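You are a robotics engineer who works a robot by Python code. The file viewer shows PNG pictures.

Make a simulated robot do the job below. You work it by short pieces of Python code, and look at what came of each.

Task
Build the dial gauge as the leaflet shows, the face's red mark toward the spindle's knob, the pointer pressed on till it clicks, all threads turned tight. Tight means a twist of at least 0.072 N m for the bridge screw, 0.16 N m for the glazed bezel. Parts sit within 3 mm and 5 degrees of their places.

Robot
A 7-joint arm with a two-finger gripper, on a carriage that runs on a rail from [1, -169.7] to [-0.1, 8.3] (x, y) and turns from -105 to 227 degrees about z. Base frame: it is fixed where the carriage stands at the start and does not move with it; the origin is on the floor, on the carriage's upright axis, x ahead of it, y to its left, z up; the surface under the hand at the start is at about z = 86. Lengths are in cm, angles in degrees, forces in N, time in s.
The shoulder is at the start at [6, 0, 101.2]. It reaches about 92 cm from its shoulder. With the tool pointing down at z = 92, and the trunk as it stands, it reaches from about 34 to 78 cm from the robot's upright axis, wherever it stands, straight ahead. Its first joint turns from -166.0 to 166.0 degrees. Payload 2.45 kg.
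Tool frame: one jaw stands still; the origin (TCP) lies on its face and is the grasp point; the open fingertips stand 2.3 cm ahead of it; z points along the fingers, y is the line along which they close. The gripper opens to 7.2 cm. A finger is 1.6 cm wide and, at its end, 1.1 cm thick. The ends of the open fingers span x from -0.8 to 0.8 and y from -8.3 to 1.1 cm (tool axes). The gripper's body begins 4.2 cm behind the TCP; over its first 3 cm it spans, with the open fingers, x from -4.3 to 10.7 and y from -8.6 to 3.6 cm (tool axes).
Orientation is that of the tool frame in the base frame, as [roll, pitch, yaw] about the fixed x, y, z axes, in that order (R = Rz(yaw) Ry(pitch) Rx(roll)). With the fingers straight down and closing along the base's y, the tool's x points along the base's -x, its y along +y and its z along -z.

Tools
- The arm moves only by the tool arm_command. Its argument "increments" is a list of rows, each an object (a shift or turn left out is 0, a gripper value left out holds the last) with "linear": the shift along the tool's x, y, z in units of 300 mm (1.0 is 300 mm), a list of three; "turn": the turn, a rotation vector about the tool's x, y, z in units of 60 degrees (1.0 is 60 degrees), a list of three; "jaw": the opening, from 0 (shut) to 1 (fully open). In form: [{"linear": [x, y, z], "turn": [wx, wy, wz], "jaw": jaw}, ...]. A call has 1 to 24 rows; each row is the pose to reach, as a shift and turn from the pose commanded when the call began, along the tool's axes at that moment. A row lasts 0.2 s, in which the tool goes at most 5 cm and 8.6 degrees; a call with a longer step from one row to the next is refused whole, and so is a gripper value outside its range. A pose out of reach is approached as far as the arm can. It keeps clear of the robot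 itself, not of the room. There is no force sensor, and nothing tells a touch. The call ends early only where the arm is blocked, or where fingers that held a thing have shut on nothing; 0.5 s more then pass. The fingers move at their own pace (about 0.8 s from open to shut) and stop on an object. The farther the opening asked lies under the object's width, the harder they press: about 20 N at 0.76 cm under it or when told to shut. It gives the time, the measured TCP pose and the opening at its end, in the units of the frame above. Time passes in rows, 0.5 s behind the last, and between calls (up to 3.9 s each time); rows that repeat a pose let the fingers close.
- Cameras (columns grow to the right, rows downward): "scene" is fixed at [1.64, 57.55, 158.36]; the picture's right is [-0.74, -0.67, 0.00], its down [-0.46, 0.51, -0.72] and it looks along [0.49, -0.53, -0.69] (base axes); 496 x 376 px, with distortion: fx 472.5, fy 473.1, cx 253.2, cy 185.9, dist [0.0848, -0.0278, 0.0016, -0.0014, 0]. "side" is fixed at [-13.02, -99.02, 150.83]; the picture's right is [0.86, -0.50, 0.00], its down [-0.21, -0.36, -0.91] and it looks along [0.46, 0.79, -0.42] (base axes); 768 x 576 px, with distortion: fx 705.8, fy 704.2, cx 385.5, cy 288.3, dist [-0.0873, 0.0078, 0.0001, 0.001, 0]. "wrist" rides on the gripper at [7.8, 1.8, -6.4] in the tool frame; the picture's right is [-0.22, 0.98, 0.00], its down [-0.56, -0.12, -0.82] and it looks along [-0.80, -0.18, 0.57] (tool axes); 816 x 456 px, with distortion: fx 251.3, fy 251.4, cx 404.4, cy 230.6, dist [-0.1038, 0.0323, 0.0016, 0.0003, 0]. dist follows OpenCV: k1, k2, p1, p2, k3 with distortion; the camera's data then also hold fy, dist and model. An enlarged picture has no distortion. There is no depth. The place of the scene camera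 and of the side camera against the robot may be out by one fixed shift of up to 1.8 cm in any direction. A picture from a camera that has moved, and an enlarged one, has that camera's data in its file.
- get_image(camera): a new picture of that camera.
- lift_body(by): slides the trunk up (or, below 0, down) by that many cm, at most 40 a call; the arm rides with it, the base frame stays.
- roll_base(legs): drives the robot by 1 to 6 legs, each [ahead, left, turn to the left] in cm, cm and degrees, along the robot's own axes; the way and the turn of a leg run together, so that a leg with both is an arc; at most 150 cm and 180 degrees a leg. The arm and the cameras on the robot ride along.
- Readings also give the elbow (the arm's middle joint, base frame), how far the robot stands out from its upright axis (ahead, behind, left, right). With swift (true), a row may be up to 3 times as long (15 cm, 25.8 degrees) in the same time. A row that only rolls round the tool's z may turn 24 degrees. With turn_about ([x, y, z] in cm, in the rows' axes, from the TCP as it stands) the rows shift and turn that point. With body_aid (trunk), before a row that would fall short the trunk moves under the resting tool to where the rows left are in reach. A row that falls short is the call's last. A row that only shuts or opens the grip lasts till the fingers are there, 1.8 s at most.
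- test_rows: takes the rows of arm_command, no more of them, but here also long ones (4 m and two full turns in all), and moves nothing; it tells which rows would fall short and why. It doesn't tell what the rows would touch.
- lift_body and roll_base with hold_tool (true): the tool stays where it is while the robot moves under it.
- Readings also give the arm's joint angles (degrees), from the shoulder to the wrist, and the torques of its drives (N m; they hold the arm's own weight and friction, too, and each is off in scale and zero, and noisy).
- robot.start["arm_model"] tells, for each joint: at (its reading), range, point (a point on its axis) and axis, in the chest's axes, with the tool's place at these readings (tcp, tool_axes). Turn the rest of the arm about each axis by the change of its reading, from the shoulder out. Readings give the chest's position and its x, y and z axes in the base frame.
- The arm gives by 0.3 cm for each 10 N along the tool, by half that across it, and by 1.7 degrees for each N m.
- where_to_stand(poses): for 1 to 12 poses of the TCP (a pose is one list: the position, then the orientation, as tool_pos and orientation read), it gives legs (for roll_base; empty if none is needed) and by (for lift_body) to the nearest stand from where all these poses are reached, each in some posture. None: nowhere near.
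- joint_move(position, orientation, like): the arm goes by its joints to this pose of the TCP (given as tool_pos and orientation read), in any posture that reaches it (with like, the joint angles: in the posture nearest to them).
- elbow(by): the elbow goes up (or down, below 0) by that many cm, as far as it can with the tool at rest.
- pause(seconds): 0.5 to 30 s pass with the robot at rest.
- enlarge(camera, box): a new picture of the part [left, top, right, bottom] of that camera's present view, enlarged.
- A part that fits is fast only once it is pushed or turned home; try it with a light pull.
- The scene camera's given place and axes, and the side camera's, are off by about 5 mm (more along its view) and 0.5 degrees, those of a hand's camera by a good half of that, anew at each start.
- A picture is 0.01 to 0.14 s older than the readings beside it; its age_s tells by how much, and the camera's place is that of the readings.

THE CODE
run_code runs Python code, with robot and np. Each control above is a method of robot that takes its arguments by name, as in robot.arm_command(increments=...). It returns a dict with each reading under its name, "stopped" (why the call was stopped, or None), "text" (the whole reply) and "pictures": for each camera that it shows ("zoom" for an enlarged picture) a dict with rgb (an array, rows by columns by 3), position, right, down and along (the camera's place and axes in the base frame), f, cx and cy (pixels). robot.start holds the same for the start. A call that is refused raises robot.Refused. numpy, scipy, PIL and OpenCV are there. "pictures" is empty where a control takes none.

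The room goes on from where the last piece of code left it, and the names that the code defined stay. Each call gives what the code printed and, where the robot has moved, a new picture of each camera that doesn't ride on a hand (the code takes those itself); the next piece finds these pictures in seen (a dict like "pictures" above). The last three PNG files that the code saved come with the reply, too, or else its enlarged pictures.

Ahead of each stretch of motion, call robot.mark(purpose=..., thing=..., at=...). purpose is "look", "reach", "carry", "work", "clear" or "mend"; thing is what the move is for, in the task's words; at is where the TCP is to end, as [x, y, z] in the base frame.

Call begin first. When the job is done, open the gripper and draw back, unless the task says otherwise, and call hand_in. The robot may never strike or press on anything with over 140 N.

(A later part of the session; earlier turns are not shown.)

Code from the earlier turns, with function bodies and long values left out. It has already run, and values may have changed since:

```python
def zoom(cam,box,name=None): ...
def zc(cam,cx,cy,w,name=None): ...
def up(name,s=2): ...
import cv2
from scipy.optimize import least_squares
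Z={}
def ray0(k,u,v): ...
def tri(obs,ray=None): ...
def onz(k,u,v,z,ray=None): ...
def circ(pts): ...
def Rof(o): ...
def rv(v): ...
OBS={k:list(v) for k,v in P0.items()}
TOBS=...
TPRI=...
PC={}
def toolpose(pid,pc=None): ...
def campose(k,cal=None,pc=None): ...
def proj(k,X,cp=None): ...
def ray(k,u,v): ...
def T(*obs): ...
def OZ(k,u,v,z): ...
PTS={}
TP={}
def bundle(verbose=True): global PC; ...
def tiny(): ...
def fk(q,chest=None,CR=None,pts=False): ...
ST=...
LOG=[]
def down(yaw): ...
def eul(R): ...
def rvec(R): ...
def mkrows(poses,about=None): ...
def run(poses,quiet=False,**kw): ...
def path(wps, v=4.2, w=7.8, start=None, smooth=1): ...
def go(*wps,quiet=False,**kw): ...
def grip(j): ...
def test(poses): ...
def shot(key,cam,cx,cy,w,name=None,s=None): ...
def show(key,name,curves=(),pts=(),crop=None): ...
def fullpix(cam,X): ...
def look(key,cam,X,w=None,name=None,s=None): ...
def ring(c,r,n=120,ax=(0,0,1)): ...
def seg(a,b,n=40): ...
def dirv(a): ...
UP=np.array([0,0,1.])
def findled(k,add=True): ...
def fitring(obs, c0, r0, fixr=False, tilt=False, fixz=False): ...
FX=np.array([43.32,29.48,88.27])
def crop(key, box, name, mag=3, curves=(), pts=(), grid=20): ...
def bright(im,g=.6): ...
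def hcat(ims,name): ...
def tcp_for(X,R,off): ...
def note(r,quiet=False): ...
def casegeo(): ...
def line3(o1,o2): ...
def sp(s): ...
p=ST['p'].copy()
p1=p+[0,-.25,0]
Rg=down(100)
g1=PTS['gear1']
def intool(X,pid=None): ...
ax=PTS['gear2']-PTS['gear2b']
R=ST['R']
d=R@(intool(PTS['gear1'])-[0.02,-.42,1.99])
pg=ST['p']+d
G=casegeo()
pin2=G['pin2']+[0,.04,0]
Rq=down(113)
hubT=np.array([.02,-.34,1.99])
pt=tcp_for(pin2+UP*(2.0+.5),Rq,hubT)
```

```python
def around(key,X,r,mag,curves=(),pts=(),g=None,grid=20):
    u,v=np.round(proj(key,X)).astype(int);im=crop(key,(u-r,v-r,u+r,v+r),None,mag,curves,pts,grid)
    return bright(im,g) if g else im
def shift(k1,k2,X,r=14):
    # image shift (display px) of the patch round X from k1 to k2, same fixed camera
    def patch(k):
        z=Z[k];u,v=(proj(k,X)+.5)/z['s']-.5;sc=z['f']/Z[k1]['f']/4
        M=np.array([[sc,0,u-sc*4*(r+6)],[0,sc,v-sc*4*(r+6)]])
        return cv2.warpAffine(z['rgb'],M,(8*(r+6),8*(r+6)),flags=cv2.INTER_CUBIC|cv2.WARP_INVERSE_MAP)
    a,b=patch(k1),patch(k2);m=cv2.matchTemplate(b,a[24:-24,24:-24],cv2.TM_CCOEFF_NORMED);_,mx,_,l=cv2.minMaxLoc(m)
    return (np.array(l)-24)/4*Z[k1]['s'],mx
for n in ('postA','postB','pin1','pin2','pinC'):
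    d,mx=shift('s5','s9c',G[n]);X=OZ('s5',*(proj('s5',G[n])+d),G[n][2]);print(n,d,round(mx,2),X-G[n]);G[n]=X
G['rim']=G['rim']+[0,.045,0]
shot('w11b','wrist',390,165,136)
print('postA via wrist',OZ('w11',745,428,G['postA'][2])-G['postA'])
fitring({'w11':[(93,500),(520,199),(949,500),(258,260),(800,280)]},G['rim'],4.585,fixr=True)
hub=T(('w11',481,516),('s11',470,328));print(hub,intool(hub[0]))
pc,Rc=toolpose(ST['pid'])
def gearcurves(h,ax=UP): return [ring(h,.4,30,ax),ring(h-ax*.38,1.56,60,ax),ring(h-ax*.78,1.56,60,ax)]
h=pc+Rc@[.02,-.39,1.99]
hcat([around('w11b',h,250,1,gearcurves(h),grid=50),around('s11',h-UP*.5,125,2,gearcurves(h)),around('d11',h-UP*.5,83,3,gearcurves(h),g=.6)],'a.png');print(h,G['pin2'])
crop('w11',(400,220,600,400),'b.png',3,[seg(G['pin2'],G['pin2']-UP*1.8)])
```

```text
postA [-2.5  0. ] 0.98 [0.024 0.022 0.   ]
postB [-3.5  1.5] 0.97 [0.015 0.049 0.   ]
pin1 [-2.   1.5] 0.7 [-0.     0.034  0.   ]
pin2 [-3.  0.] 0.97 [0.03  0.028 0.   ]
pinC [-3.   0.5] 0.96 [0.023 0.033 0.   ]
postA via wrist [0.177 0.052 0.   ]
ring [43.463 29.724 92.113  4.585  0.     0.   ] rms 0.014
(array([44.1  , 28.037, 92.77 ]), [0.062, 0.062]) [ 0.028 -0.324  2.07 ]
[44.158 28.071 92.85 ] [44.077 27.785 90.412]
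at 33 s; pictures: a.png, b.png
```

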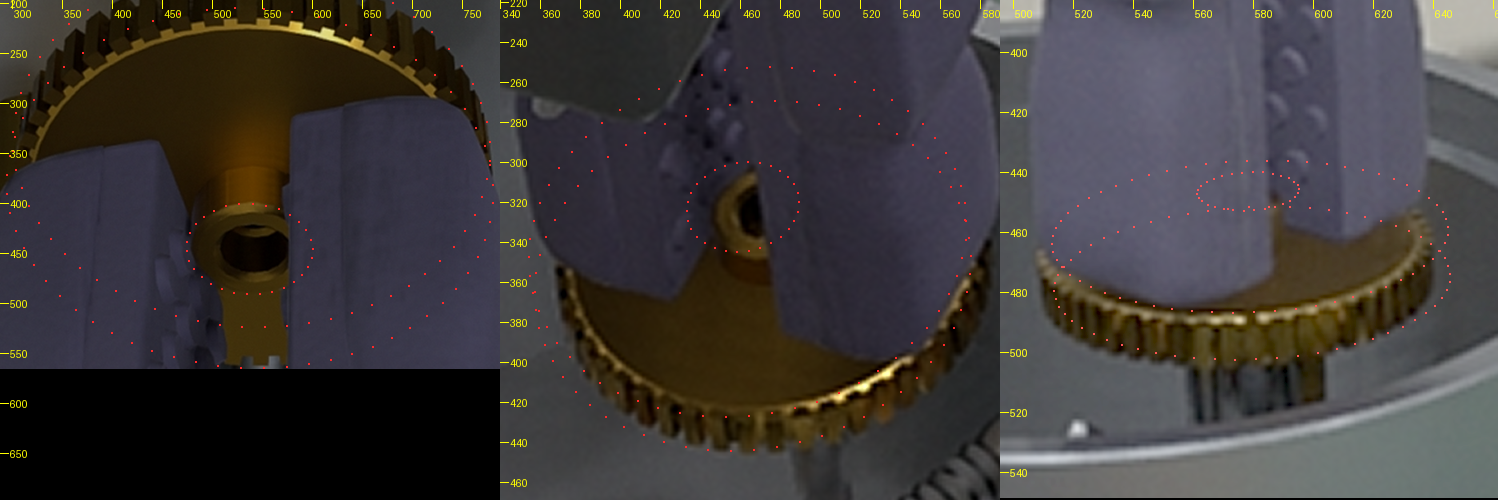

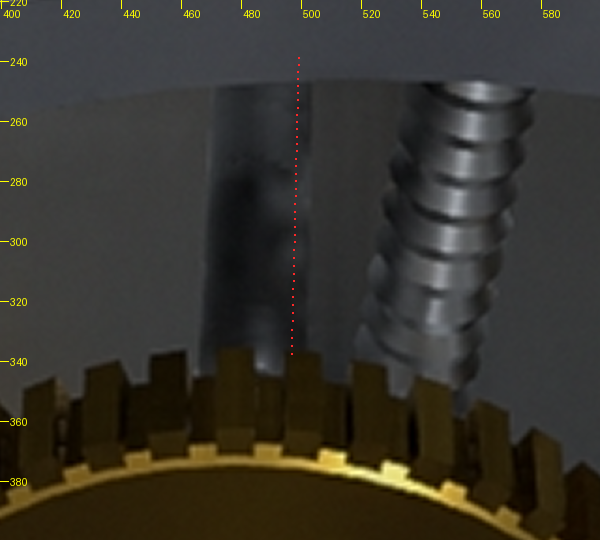

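```python
def moved(ks1,ks2,X,r=25):
    o=[]
    for a,b,Xi in zip(ks1,ks2,X if np.ndim(X)==2 else [X,X]):
        d,mx=shift(a,b,Xi,r);Xm=np.mean(np.atleast_2d(X),0);o.append((a,*(proj(a,Xm)+d)))
        if mx<.85 or abs(d/Z[a]['s']).max()>5.8: print('weak match',a,mx,d)
    Y,e=T(*o);return Y-Xm,e
hub=np.array([43.995,27.96,92.85])
go((ST['p']+[.08,-.175,-.2],None,None,.3))
look('s12','scene',pin2+UP*1,82);look('d12','side',pin2+UP*3,128);shot('w12','wrist',400,140,200)
d,e=moved(('s11','d11'),('s12','d12'),hub-UP*.4,30);print(d,e,hub+d-G['pin2'])
h=hub+d
hcat([around('s12',h-UP*.5,125,2,gearcurves(h)),around('d12',h-UP*.5,83,3,gearcurves(h),g=.6)],'a.png')
```

```text
[19] t=33.8 pos [43.86 27.63 94.64] err [ 0.05  0.12 -0.06] rot err [-0.1 -0.  -0. ] w 0.78 stop None
    q [ -4.5  35.6  43.8 110.8 -48.   55.  -60.8] tau [ -0.64 -16.2    5.64  -5.79  -0.19   0.03  -0.1 ] chest z 101.12
weak match d11 0.9036100506782532 [8.625 9.   ]
[ 0.108 -0.223 -0.173] [0.016, 0.016] [ 0.026 -0.049  2.265]
at 34 s; pictures: scene, side, a.png
```

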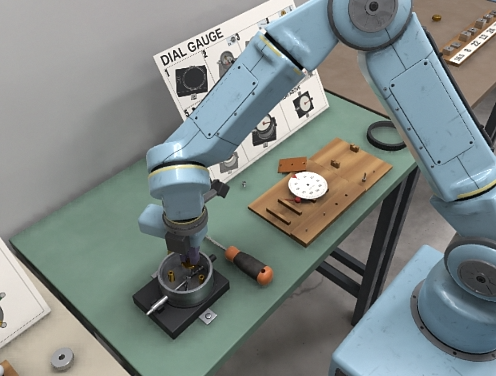

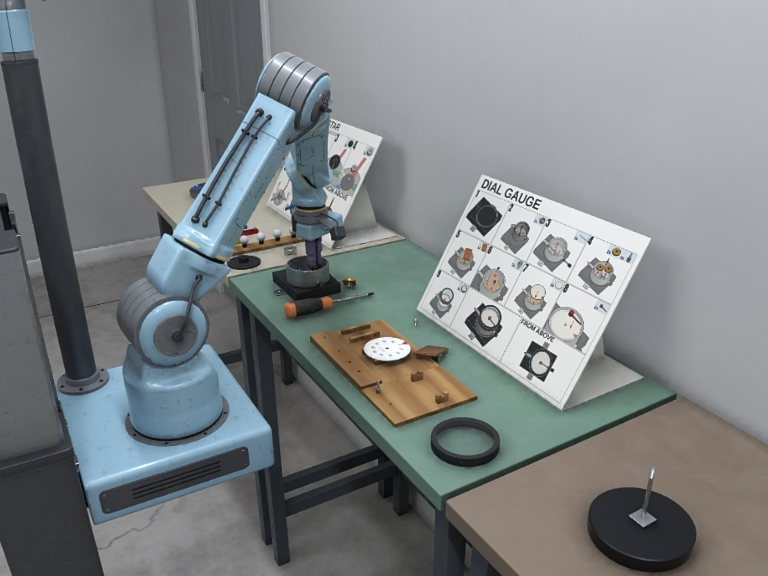

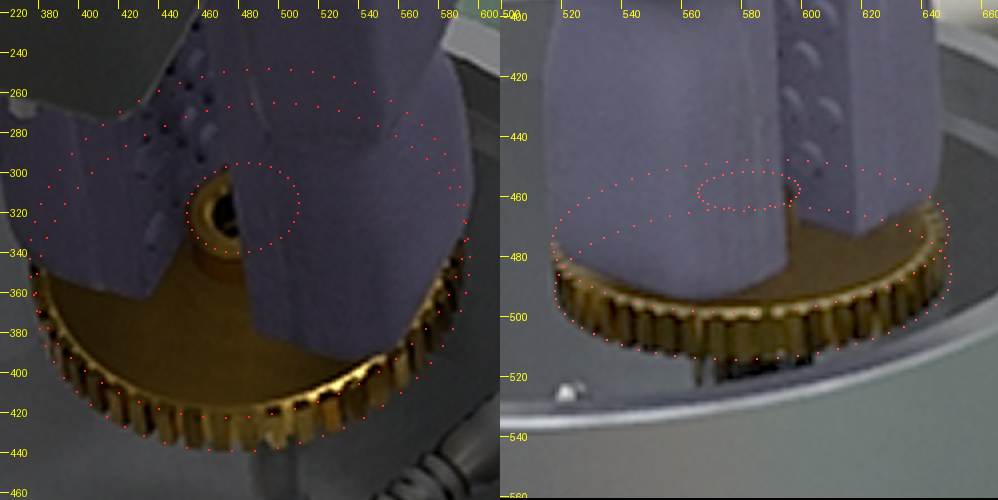

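```python
def shift(k1,k2,X,r=14,X2=None,m_=12):
    def patch(k,X):
        z=Z[k];u,v=(proj(k,X)+.5)/z['s']-.5;sc=z['f']/Z[k1]['f']/4
        M=np.array([[sc,0,u-sc*4*(r+m_)],[0,sc,v-sc*4*(r+m_)]])
        return cv2.warpAffine(z['rgb'],M,(8*(r+m_),8*(r+m_)),flags=cv2.INTER_CUBIC|cv2.WARP_INVERSE_MAP)
    X2=X if X2 is None else X2
    a,b=patch(k1,X),patch(k2,X2);m=cv2.matchTemplate(b,a[4*m_:-4*m_,4*m_:-4*m_],cv2.TM_CCOEFF_NORMED);_,mx,_,l=cv2.minMaxLoc(m)
    return (np.array(l)-4*m_)/4*Z[k1]['s']+proj(k1,X2)-proj(k1,X),mx
def moved(ks1,ks2,X,r=25,guess=(0,0,0)):
    o=[]
    for a,b in zip(ks1,ks2):
        d,mx=shift(a,b,X,r,X+np.array(guess));o.append((a,*(proj(a,X)+d)))
        if mx<.85: print('weak match',a,mx,d)
    Y,e=T(*o);return Y-X,e
def jac(q):
    p,R=fk(q);J=np.zeros((6,7))
    for i in range(7):
        d=np.zeros(7);d[i]=.1;p2,R2=fk(q+d);J[:3,i]=(p2-p)/100/np.radians(.1);J[3:,i]=rvec(R2@R.T)/.1
    return J
def force(ref,i=-1):
    # force of the world on the TCP, from the change of the drive torques since LOG[ref]
    J=jac(LOG[i]['q'])[:3];wt=1/np.array([.3,.4,.25,.2,.07,.1,.06]);dt=LOG[i]['tau']-LOG[ref]['tau']
    return -np.linalg.lstsq(J.T*wt[:,None],dt*wt,rcond=None)[0].round(1)
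ref=len(LOG)-1;p=ST['p']+[-.02,.03,0]
go((p-UP*.8,None,None,.25));print(force(ref))
if force(ref)[2]<4:
    go((p-UP*2.08,None,None,.4));print(force(ref))
look('s13','scene',pin2+UP*1,82,'a.png');shot('w13','wrist',400,200,200,'b.png')
```

```text
[20] t=35.0 pos [43.8  27.55 93.87] err [ 0.01  0.01 -0.03] rot err [-0.  0. -0.] w 0.78 stop None
    q [ -5.   36.3  43.1 111.1 -48.5  53.8 -59.8] tau [ -0.85 -16.02   5.51  -5.77  -0.15   0.15  -0.12] chest z 101.12
[ 0.3  0.2 -0. ]
[21] t=36.2 pos [43.83 27.54 92.49] err [ 0.04  0.   -0.13] rot err [-0.  0. -0.] w 0.78 stop None
    q [ -5.6  37.4  42.1 111.7 -49.2  52.  -58.4] tau [ -1.05 -16.69   5.31  -5.17  -0.2    0.09  -0.1 ] chest z 101.13
[0.7 0.6 0.3]
at 36 s; pictures: scene, side, a.png, b.png
```

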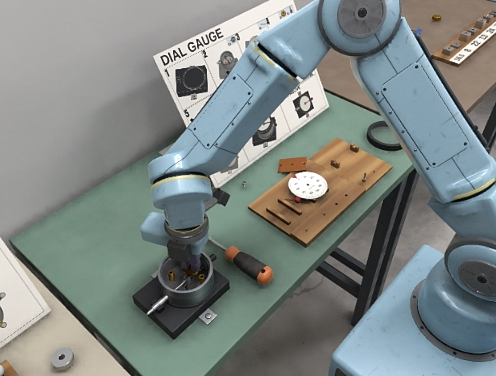

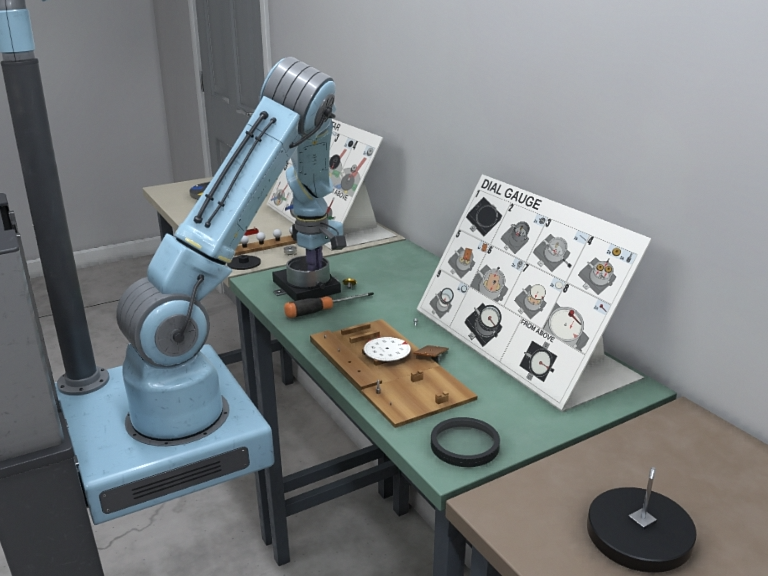

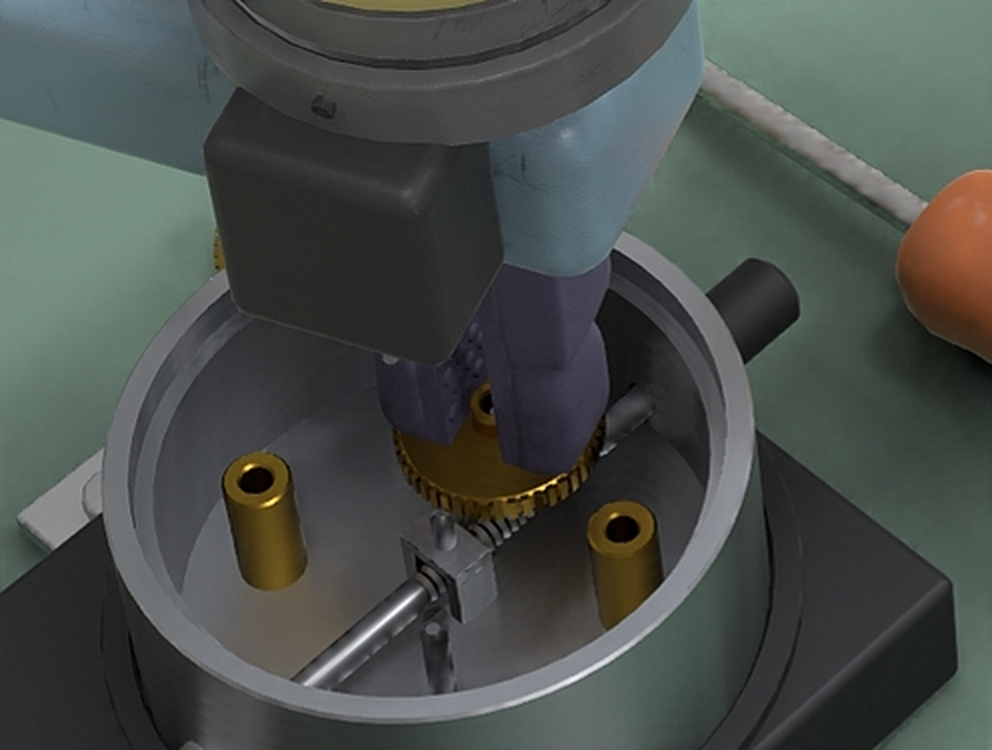

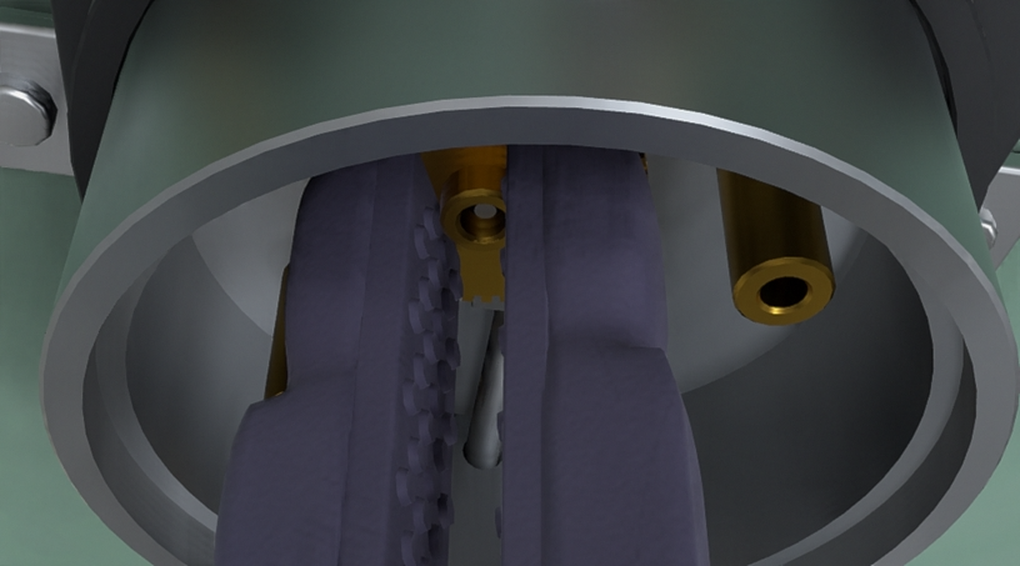

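```python
g2=PTS['gear2'];ax2=g2-PTS['gear2b'];ax2/=np.linalg.norm(ax2);az=np.degrees(np.arctan2(ax2[1],ax2[0]));tl=np.degrees(np.arccos(ax2[2]))
R2=rv(dirv(az+90)*tl)@down(az)
pre2=tcp_for(g2+ax2*.9,R2,[0,-.8,2.3])
p=ST['p'].copy();R=ST['R'].copy()
clear=[(p,R,1.4)]+path([(p+R@[0,.15,-.4],None,1.4,.4),(p+UP*4,None,1.4,2.5)],start=(p,R,1.4))
pp=path([(pre2+ax2*4+UP*2.5,R2,1.9),(pre2,None,None,2)],start=clear[-1])
test(clear+pp)
def lowest(poses,w=None):
    out=[]
    for p,R,j in poses:
        j=w or j;c=np.array([[x,y,2.3] for x in(-.8,.8) for y in(1.1,-j-1.1)]+[[x,y,-4.2] for x in(-2.4,2.4) for y in(3.6,-8.6)]+[[-4.3,y,-6] for y in(-1.5,1.5)]+[[x,y,-5.5] for x in(8,10.7) for y in (0.5,3.6)])
        X=p+c@R.T;out.append(X[X[:,2].argmin()])
    return np.array(out).round(1)
print(lowest(pp).tolist());tiny()
```

```text
18 rows: every row is in reach
[[46.9, 29.4, 94.1], [48.1, 29.4, 93.8], [49.2, 29.3, 93.5], [50.4, 29.2, 93.3], [51.4, 29.1, 93.1], [52.4, 29.0, 93.0], [53.4, 28.9, 92.9], [54.3, 28.9, 92.9], [55.2, 28.9, 92.9], [51.7, 30.4, 91.9], [51.2, 29.6, 90.3], [50.8, 28.8, 88.5], [50.5, 28.4, 87.7]]
at 36 s; pictures: scene, side, t.png
```

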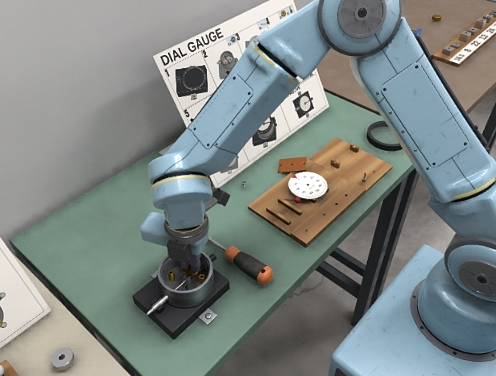

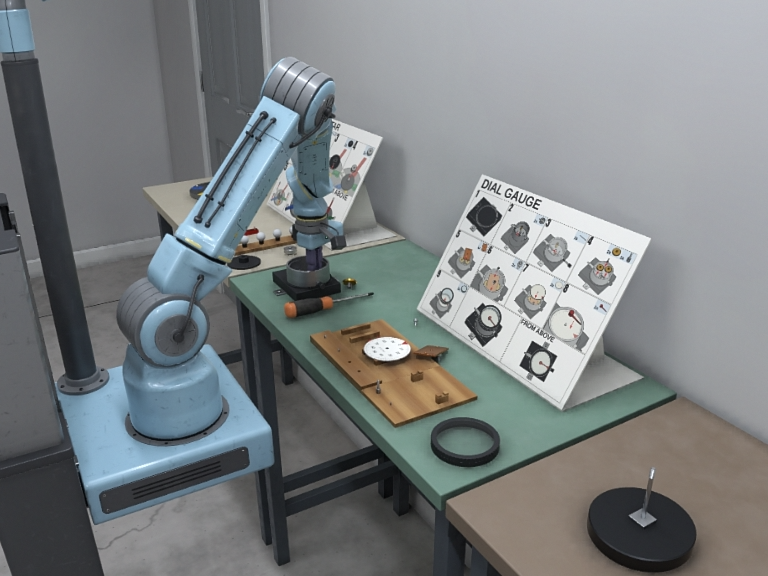

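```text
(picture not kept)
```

```python
robot.mark(purpose='clear',thing='upright gear',at=clear[-1][0].tolist())
run(clear,quiet=True)
robot.mark(purpose='reach',thing='tipped gear',at=tcp_for(g2,R2,[0,-.42,1.99]).tolist())
run(pp)
look('s14','scene',g2+[-3,2,2],100,'a.png');look('d14','side',g2+[0,2,3],128);crop('d14',(200,150,850,650),'b.png',1.4,grid=50);shot('w14','wrist',390,165,136,'c.png')
findled('s14');findled('d14')
```

```text
[23] t=41.0 pos [51.96 28.7  89.84] err [-0.09 -0.1   0.01] rot err [ 0.1 -0.   0.3] w 1.89 stop None
    q [-31.7  61.5  12.6  63.7 -70.  127.  -58.3] tau [ -0.8  -24.71   2.68  -6.58  -0.34   0.6   -0.08] chest z 101.11
led d14 [654.384 196.819] pred [655.37  196.901]
at 41 s; pictures: scene, side, a.png, b.png, c.png
```

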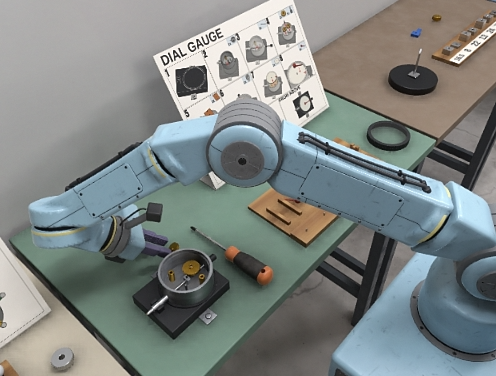

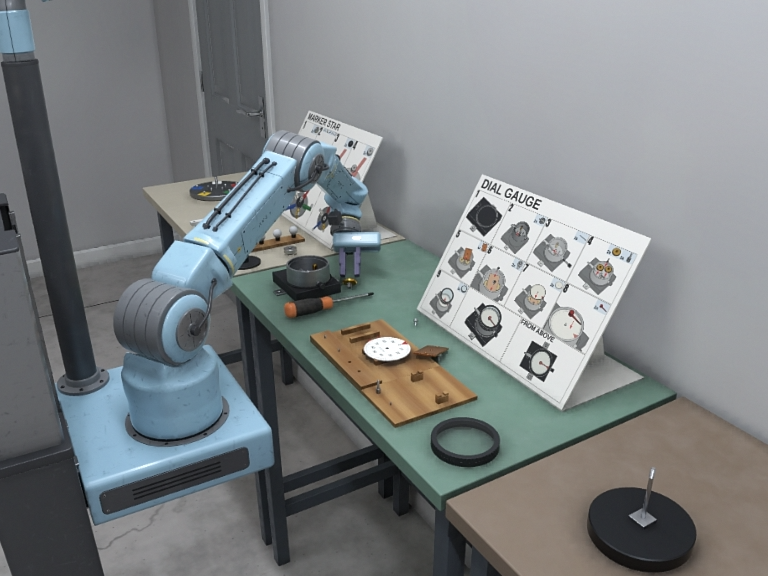

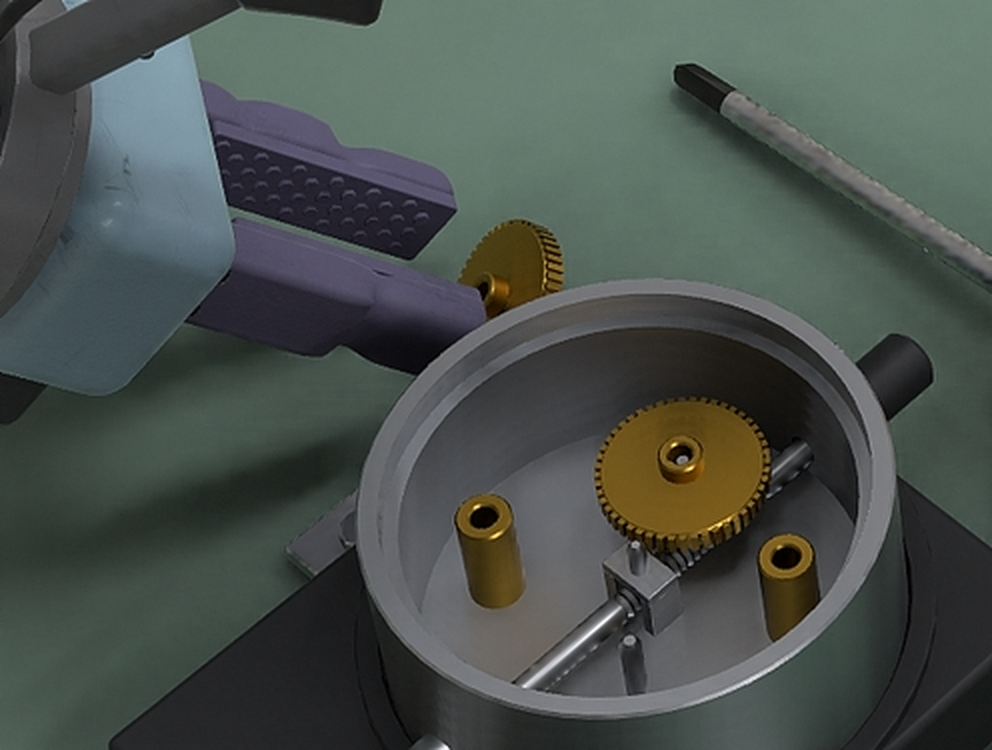

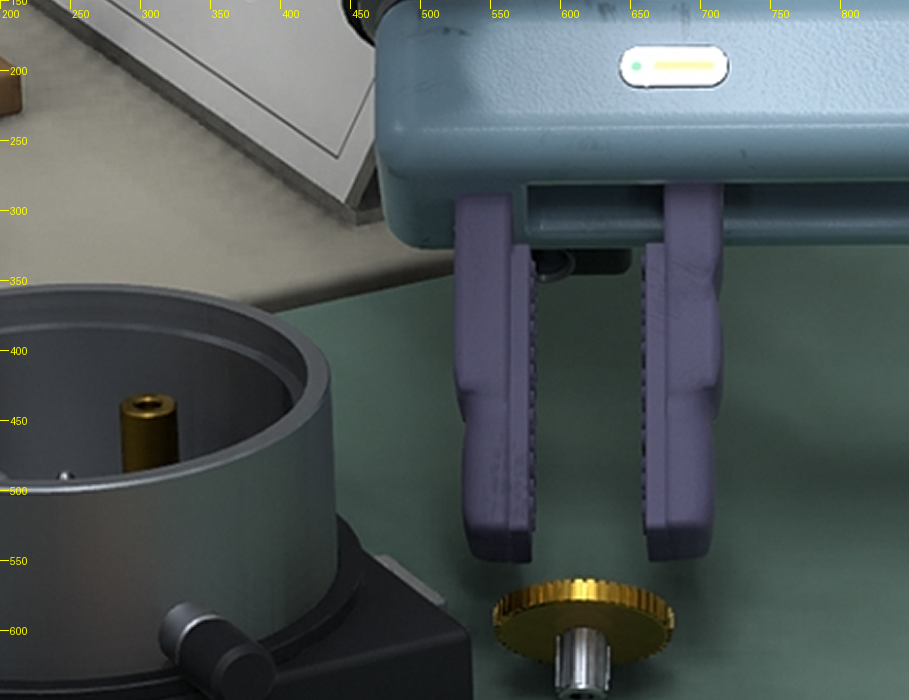

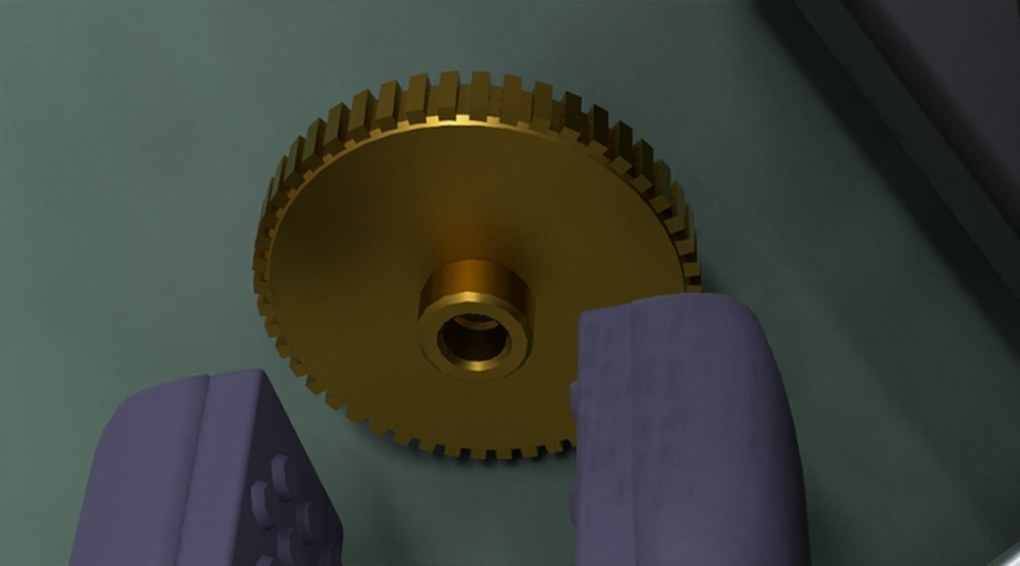

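```python
OBS['gear2']+=[('w14',475,335)]
TOBS['m+a']=[('s14',457,209),('w14',262,370),('w9',262,370),('s9',494,405),('d9',889,497)];TPRI['m+a']=([.78,-1.955,2.3],.04)
TOBS['m-a']=[('s14',412,260),('s9',433,461),('d9',850,479),('w14',343,525),('d14',662.5,550)];TPRI['m-a']=([-.76,-1.955,2.3],.04)
TOBS['f-']+=[('d14',579,550.5)]
SP,SR=.07,.1
bundle();print(intool(PTS['gear2']),PTS['gear2'])
tiny()
```

```text
res tray1 d_face [-1.931 -0.626]
  res pin d_sp [ 2.169 -0.163]
  res postA s1 [-0.812  1.9  ]
  res postB s1 [-1.337  1.563]
  res f+ d_grip [-2.249  1.462]
cost 46.9 n 143
scene [ 0.738 -0.071 -0.654  0.034 -0.095 -0.049]
side [ 0.494  0.028 -0.657  0.024  0.022 -0.189]
wrist [ 0.106  0.087  0.244 -0.136 -0.114 -0.261]
 pose 0 [ 0.022  0.07  -0.016  0.007  0.054  0.007]
 pose 1 [-0.047 -0.032 -0.003 -0.001  0.03   0.04 ]
 pose 4 [-0.078  0.025 -0.022 -0.003 -0.014 -0.007]
 pose 7 [ 0.008 -0.065 -0.014  0.071  0.044 -0.013]
 pose 13 [ 0.072 -0.004  0.06   0.002 -0.028 -0.006]
 pose 15 [ 0.01  -0.061  0.01   0.01   0.001 -0.016]
 pose 23 [ 0.007  0.07  -0.009  0.014  0.006 -0.01 ]
{'led': [2.27, -1.82, -5.83], 'f+': [0.75, 0.07, 2.31], 'f-': [-0.78, 0.1, 2.31], 'm+': [0.77, -7.25, 2.29], 'm-': [-0.73, -7.25, 2.29], 'm+a': [0.76, -1.97, 2.27], 'm-a': [-0.73, -1.97, 2.3]}
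[-0.027 -0.856  3.183] [51.594 26.343 87.632]
at 41 s; pictures: t.png
```

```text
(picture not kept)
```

```python
look('s14c','scene',FX+UP*2.5,82)
G0=casegeo()
def casenow(k,names=('postA','postB'),verbose=True):
    A=[];B=[]
    for n in names:
        d,mx=shift('s5',k,G0[n]);X=OZ('s5',*(proj('s5',G0[n])+d),G0[n][2])
        if verbose: print('  ',n,round(mx,2),X-G0[n])
        if mx>.8: A.append(G0[n]);B.append(X)
    A=np.array(A);B=np.array(B);a=A-A.mean(0);b=B-B.mean(0)
    th=np.degrees(np.arctan2(np.cross(a,b)[:,2].sum(),(a[:,:2]*b[:,:2]).sum())) if len(A)>1 else 0
    return {n:rv([0,0,th])@(G0[n]-A.mean(0))+B.mean(0) for n in G0}
G=casenow('s14c')
R=ST['R'];d=R@(intool(PTS['gear2'])-[0.02,-.43,2.0]);pg=ST['p']+d
go((pg+R@[0,.15,-.4],None,None,.6),(pg,None,None,.3))
grip(0)
Rq=down(120);hubT=np.array([.02,-.39,1.99])
pt=tcp_for(G['pin1']+UP*(2.0+.4),Rq,hubT)
robot.mark(purpose='carry',thing='tipped gear',at=(pt-UP*2.3).tolist())
if ST['r']['gripper_width']>.5:
    go((pg+UP*2+ax2*.5,None,None,1.5),(pg+UP*7.5+[0,1,0],rv(rvec(Rq@R.T)*.5)@R,None),(pt+UP*2.8,Rq,None),(pt,None,None,1.2))
    look('s15','scene',G['pin1']+UP*1,82,'a.png');look('d15','side',G['pin1']+UP*3,128);shot('w15','wrist',400,140,200,'b.png');shot('w15b','wrist',390,165,136)
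    pc,Rc=toolpose(ST['pid']);h=pc+Rc@hubT;print(h,G['pin1'])
    hcat([around('w15b',h+UP*-.5,250,1,gearcurves(h),grid=50),around('s15',h-UP*.5,125,2,gearcurves(h)),around('d15',h-UP*.5,83,3,gearcurves(h),g=.6)],'c.png')
```

```text
ring [43.275 29.539 92.136  4.586 -0.    -0.   ] rms 0.008
postB [45.543 30.985 90.766]
postA [41.019 28.089 90.766]
pinC [43.28  29.525 90.484]
pin1 [41.934 30.918 90.411]
pin2 [44.042 27.732 90.411]
rim [43.275 29.539 92.136]
hin [43.328 25.61  89.281]
hfar [43.254 33.494 89.281]
bush [43.37  24.34  89.281]
   postA 0.92 [ 0.05 -0.07  0.  ]
   postB 0.96 [ 0.037 -0.026  0.   ]
[24] t=42.2 pos [52.03 27.98 89.05] err [0.02 0.11 0.06] rot err [ 0.1 -0.   0.3] w 1.89 stop None
    q [-30.7  61.4  13.   65.6 -69.1 124.4 -56.3] tau [ -0.53 -25.24   3.11  -5.8   -0.28   0.51   0.  ] chest z 101.11
[25] t=43.0 pos [52.05 27.96 89.05] err [0.04 0.09 0.06] rot err [ 0.  -0.1 -0.1] w 0.8 stop None
    q [-30.7  61.5  13.   65.4 -69.  124.6 -56.2] tau [ -1.73 -23.07   3.11  -6.14  -0.11   0.62  -0.1 ] chest z 101.12
[26] t=46.5 pos [41.68 30.73 94.77] err [ 0.06  0.05 -0.03] rot err [ 0.   0.1 -0.2] w 0.8 stop None
    q [ -7.7  36.7  46.1 110.3 -50.   56.3 -62.3] tau [ -0.96 -16.46   6.    -5.5   -0.11   0.04  -0.11] chest z 101.12
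[42.024 30.908 92.779] [41.966 30.859 90.411]
at 46 s; pictures: scene, side, a.png, b.png, c.png
```

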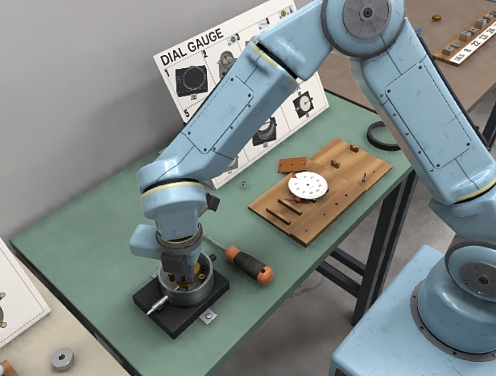

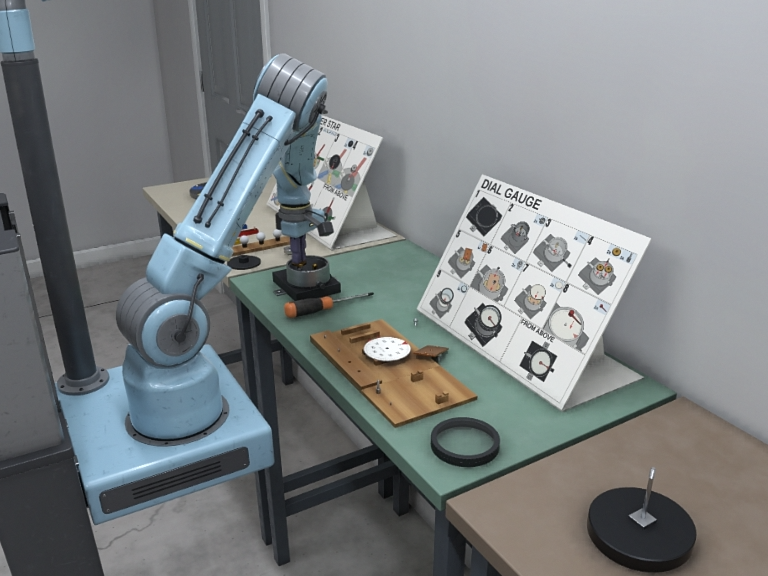

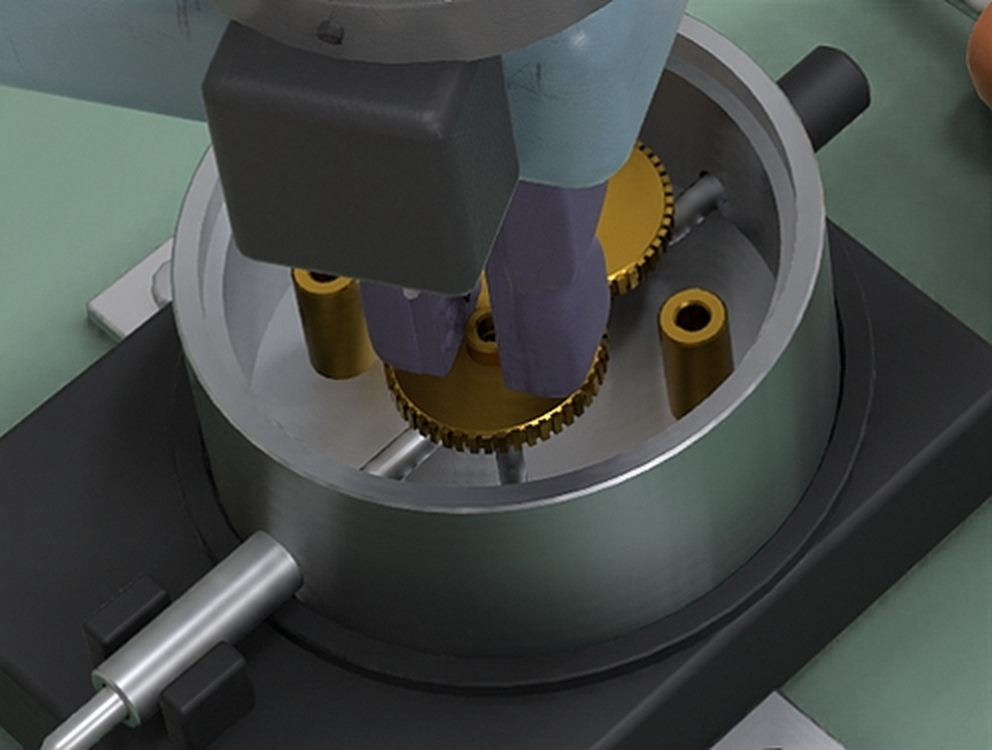

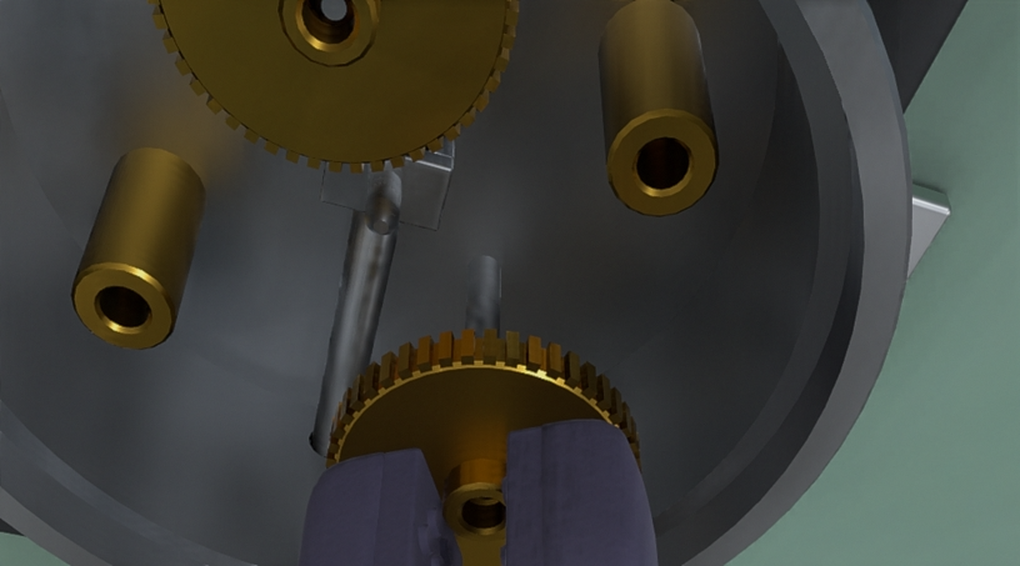

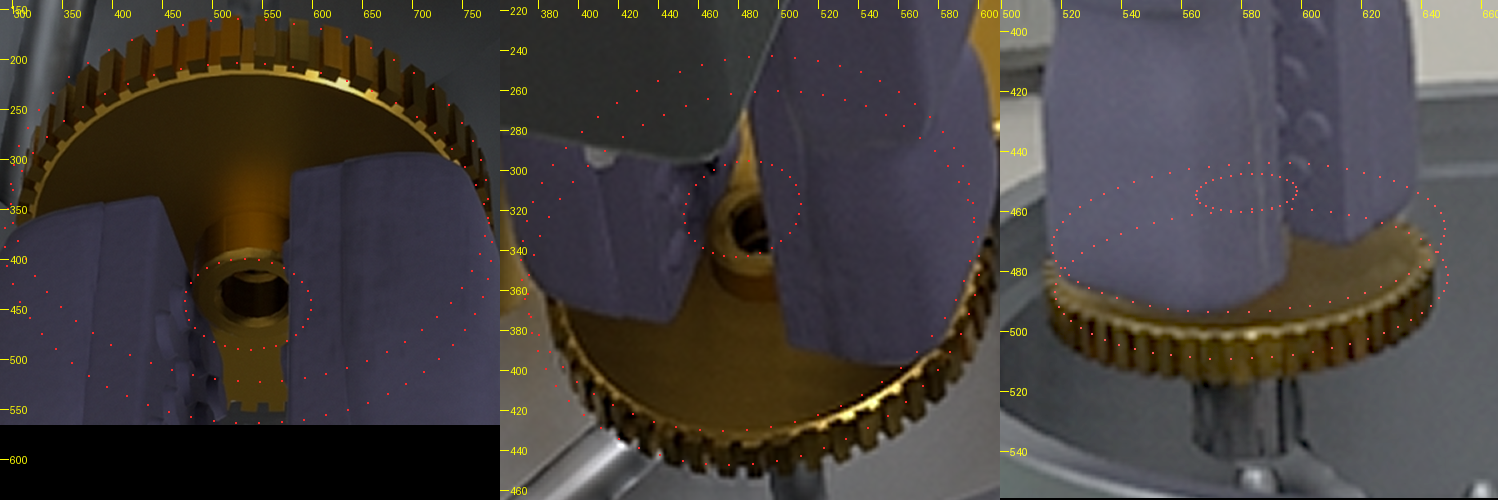

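```python
def localize(obs,tobs=(),sp=.1,sr=.12):
    # obs: (key,X,u,v) wrist views of known points; tobs: (key,toolpoint,u,v) fixed views of tool points
    pid=Z[(list(obs)+list(tobs))[0][0]]['pid']
    def f(x):
        r=[]
        for k,X,u,v in obs:
            cp=campose(k,None,{pid:x});r.append((proj(k,X,cp)-[u,v])*np.linalg.norm(X-cp[0])/Z[k]['f']/Z[k]['s']/.02)
        p,R=toolpose(pid,{pid:x})
        for k,X,u,v in tobs: r.append((proj(k,p+R@np.array(X))-[u,v])/1.3)
        return np.concatenate(r+[x[:3]/sp,x[3:]/sr])
    s=least_squares(f,np.zeros(6));PC[pid]=s.x;print('loc',s.x,'res',s.fun[:-6].round(1),'vs cmd',toolpose(pid)[0]-LOG[pid-1]['cp'])
localize([('w15',G['postA'],663,163),('w15',G['postB'],123,306),('w15',G['pin2'],333,8),('w15',G['pinC'],383,226)],[('d15',TP['f+'],596,484),('s15',TP['f-'],505,386)])
hub=T(('w15b',542,434),('s15',490,330));print(hub,intool(hub[0]))
x=fitring({'d15':[(514.5,485),(645,474),(582,502.5)],'s15':[(387,358),(490,436),(609,340)],'w15b':[(540,203),(400,244),(680,251),(320,330)]},hub[0]-UP*.38,1.56,tilt=True)
n=np.array([x[4],x[5],1]);n/=np.linalg.norm(n);bot=x[:3]-n*1.62;print('bottom',bot,bot-G['pin1'])
cs=gearcurves(x[:3]+n*.38,n)+[ring(bot,.43,30,n),seg(G['pin1'],G['pin1']-UP*1.8,20)]
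hcat([around('w15b',h+UP*-1,250,1,cs,grid=50),around('s15',h-UP*1,125,2,cs),around('d15',h-UP*1,83,3,cs,g=.6)],'c.png')
```

```text
loc [-0.053 -0.087 -0.06   0.006  0.078 -0.074] res [ 0.3  2.   1.7  2.3  0.4 -3.4  0.  -1.1 -0.4 -1.2  2.4  0.8] vs cmd [ 0.008 -0.038 -0.091]
(array([41.928, 30.861, 92.561]), [0.008, 0.008]) [-0.035 -0.376  2.148]
ring [41.891 30.818 92.261  1.531 -0.019  0.011] rms 0.028
bottom [41.922 30.801 90.641] [-0.044 -0.058  0.23 ]
at 46 s; pictures: c.png
```

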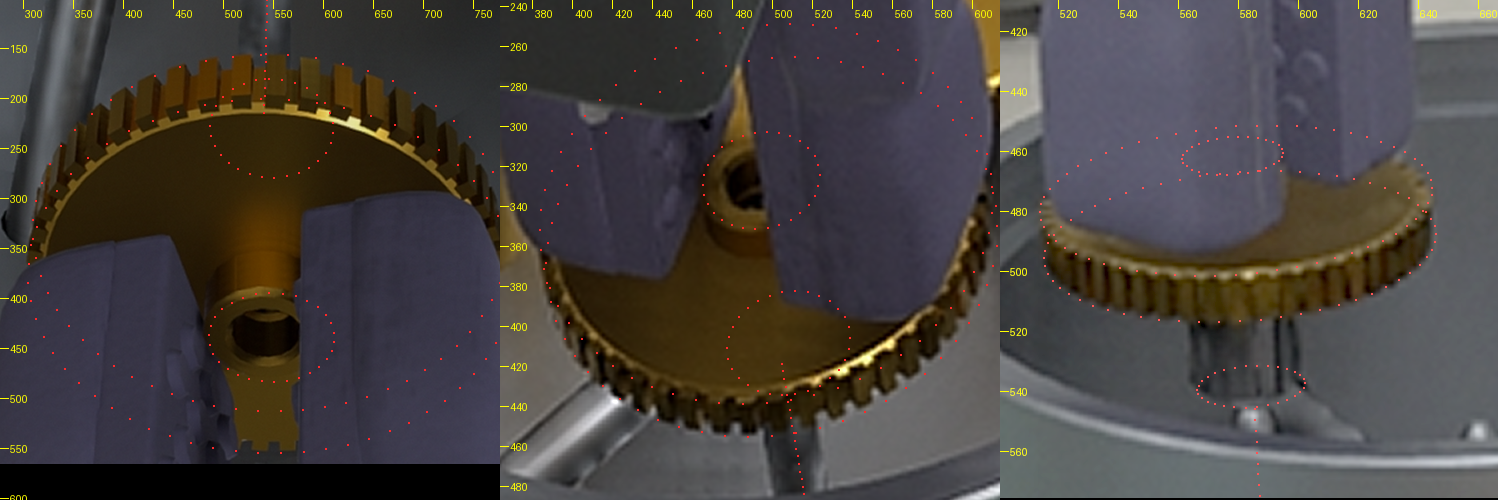

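```python
ref=len(LOG)-1;p=ST['p']+[.04,.02,0]
go((p-UP*.1,None,None,.2),(p-UP*.8,None,None,.25));print(force(ref))
shot('w16','wrist',400,140,200,'a.png')
if force(ref)[2]<3:
    go((p-UP*2.08,None,None,.4));print(force(ref))
shot('w17','wrist',400,200,200,'b.png')
```

```text
[27] t=47.6 pos [41.77 30.68 94.01] err [ 0.11 -0.02  0.01] rot err [-0.   0.2 -0.2] w 0.8 stop None
    q [ -8.1  37.4  45.4 110.5 -50.4  55.3 -61.4] tau [ -1.12 -16.31   6.11  -5.74  -0.16   0.08  -0.12] chest z 101.12
[-0.2 -0.2 -0.2]
[28] t=48.9 pos [41.56 30.65 92.75] err [-0.1  -0.05  0.03] rot err [ 0.1  0.2 -0.2] w 0.8 stop None
    q [ -8.9  38.5  44.4 111.1 -51.2  53.4 -59.8] tau [ -1.6  -15.9    5.57  -4.78  -0.21   0.01  -0.07] chest z 101.12
[ 0.  -0.2  2.7]
at 49 s; pictures: scene, side, a.png, b.png
```

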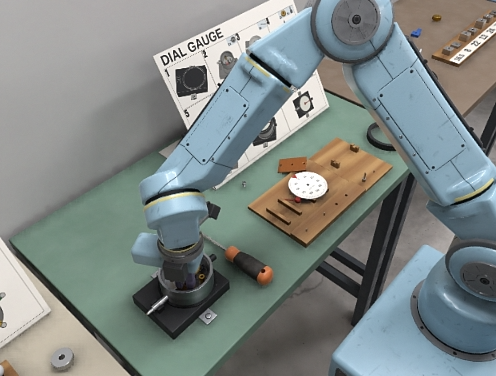

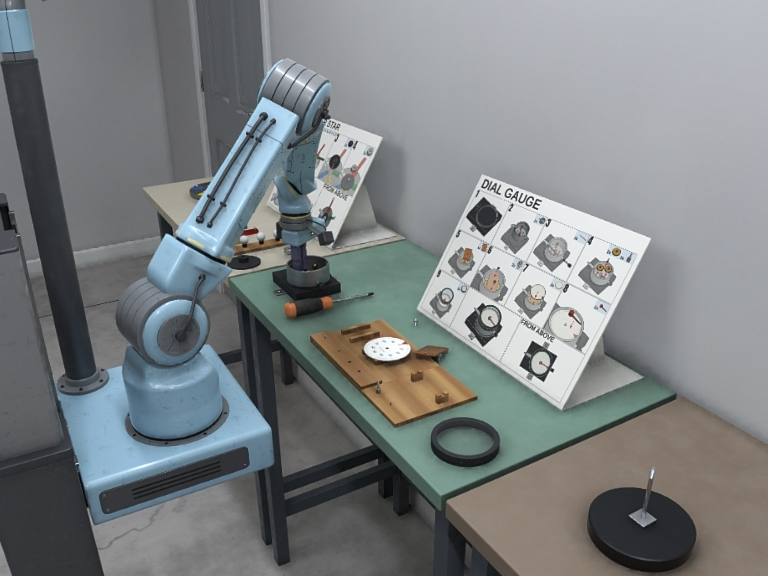

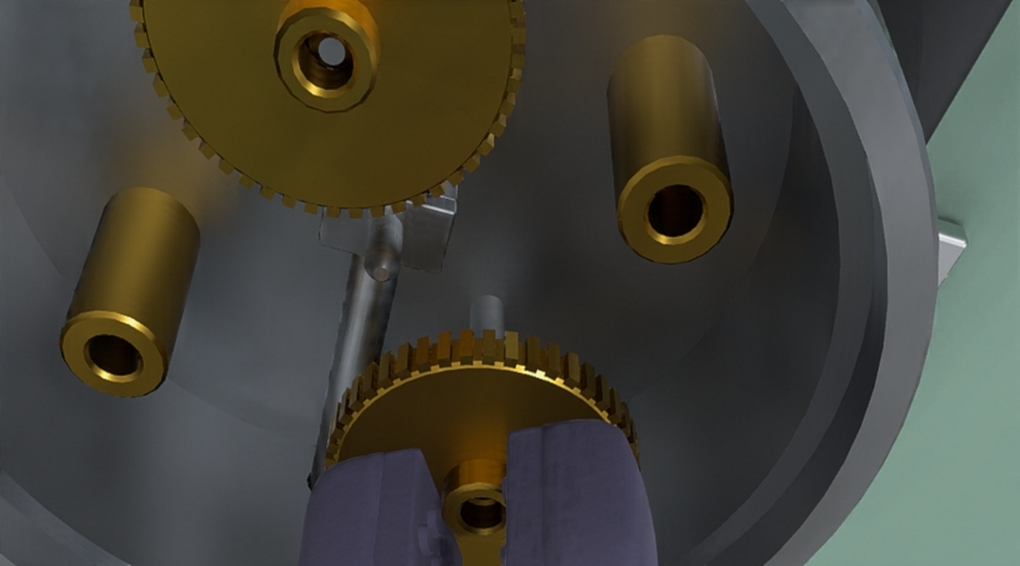

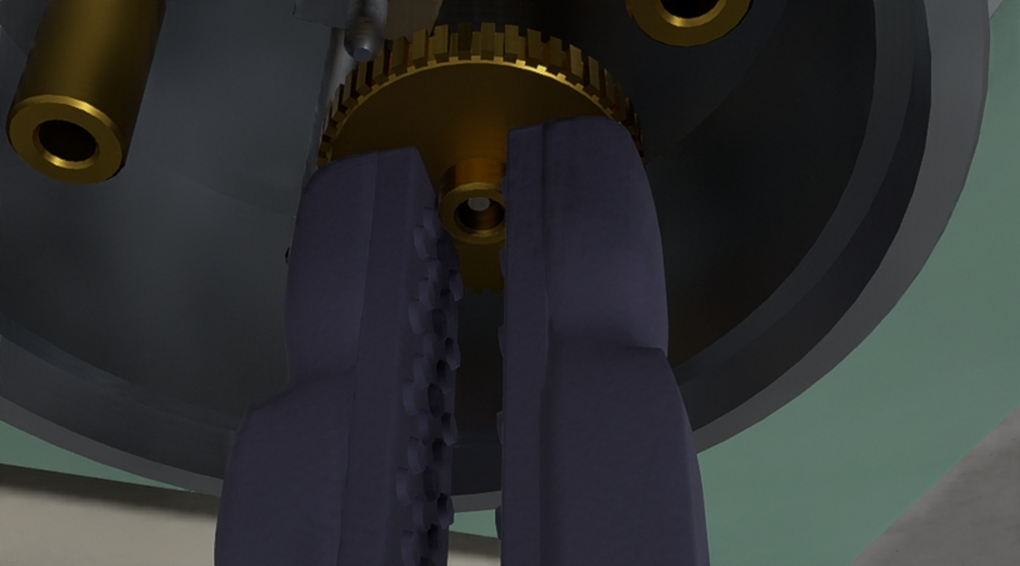

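```python
def release(thing,j,up=4,side=.15,relax=0.,quiet=True):
    p=ST['p']+UP*relax;R=ST['R'].copy()
    rows=[(p,R,j)]+path([(p+R@[0,side,-.4],None,j,.4),(p+R@[0,side,0]+UP*up,None,j,2.5)],start=(p,R,j))
    robot.mark(purpose='clear',thing=thing,at=rows[-1][0].tolist());run(rows,quiet=quiet)
release('second gear',1.4)
pn=PTS['pin'];Rn=down(85);print(pn)
robot.mark(purpose='reach',thing='pinion',at=tcp_for(pn,Rn,[0,-.2,1.3]).tolist())
pg=tcp_for(pn,Rn,[0,-.6,2.3])
go((pg+[1,5,4.5],Rn,1.4),(pg+UP*.6,None,None,2))
look('s18','scene',pn+UP*1,82);look('d18','side',pn+UP*2,128);shot('w18','wrist',390,150,160,'c.png');findled('d18')
hcat([around('s18',pn-UP*.5,125,2.4),around('d18',pn-UP*.5,100,3)],'b.png')
look('s18c','scene',FX+UP*2.5,82,'a.png');look('d18c','side',FX+UP*3,128)
```

```text
[ 35.454 -14.695  89.26 ]
[30] t=53.7 pos [ 34.86 -14.65  92.12] err [ 0.   -0.01 -0.04] rot err [ 0.2 -0.1 -0.1] w 1.38 stop None
    q [ 57.5  21.4  36.  139.  -36.6  30.3 -89.7] tau [ -1.29 -11.05   3.32  -4.34  -0.16   0.1   -0.1 ] chest z 101.15
led d18 [690.791 141.823] pred [691.612 147.062]
at 54 s; pictures: scene, side, c.png, b.png, a.png
```

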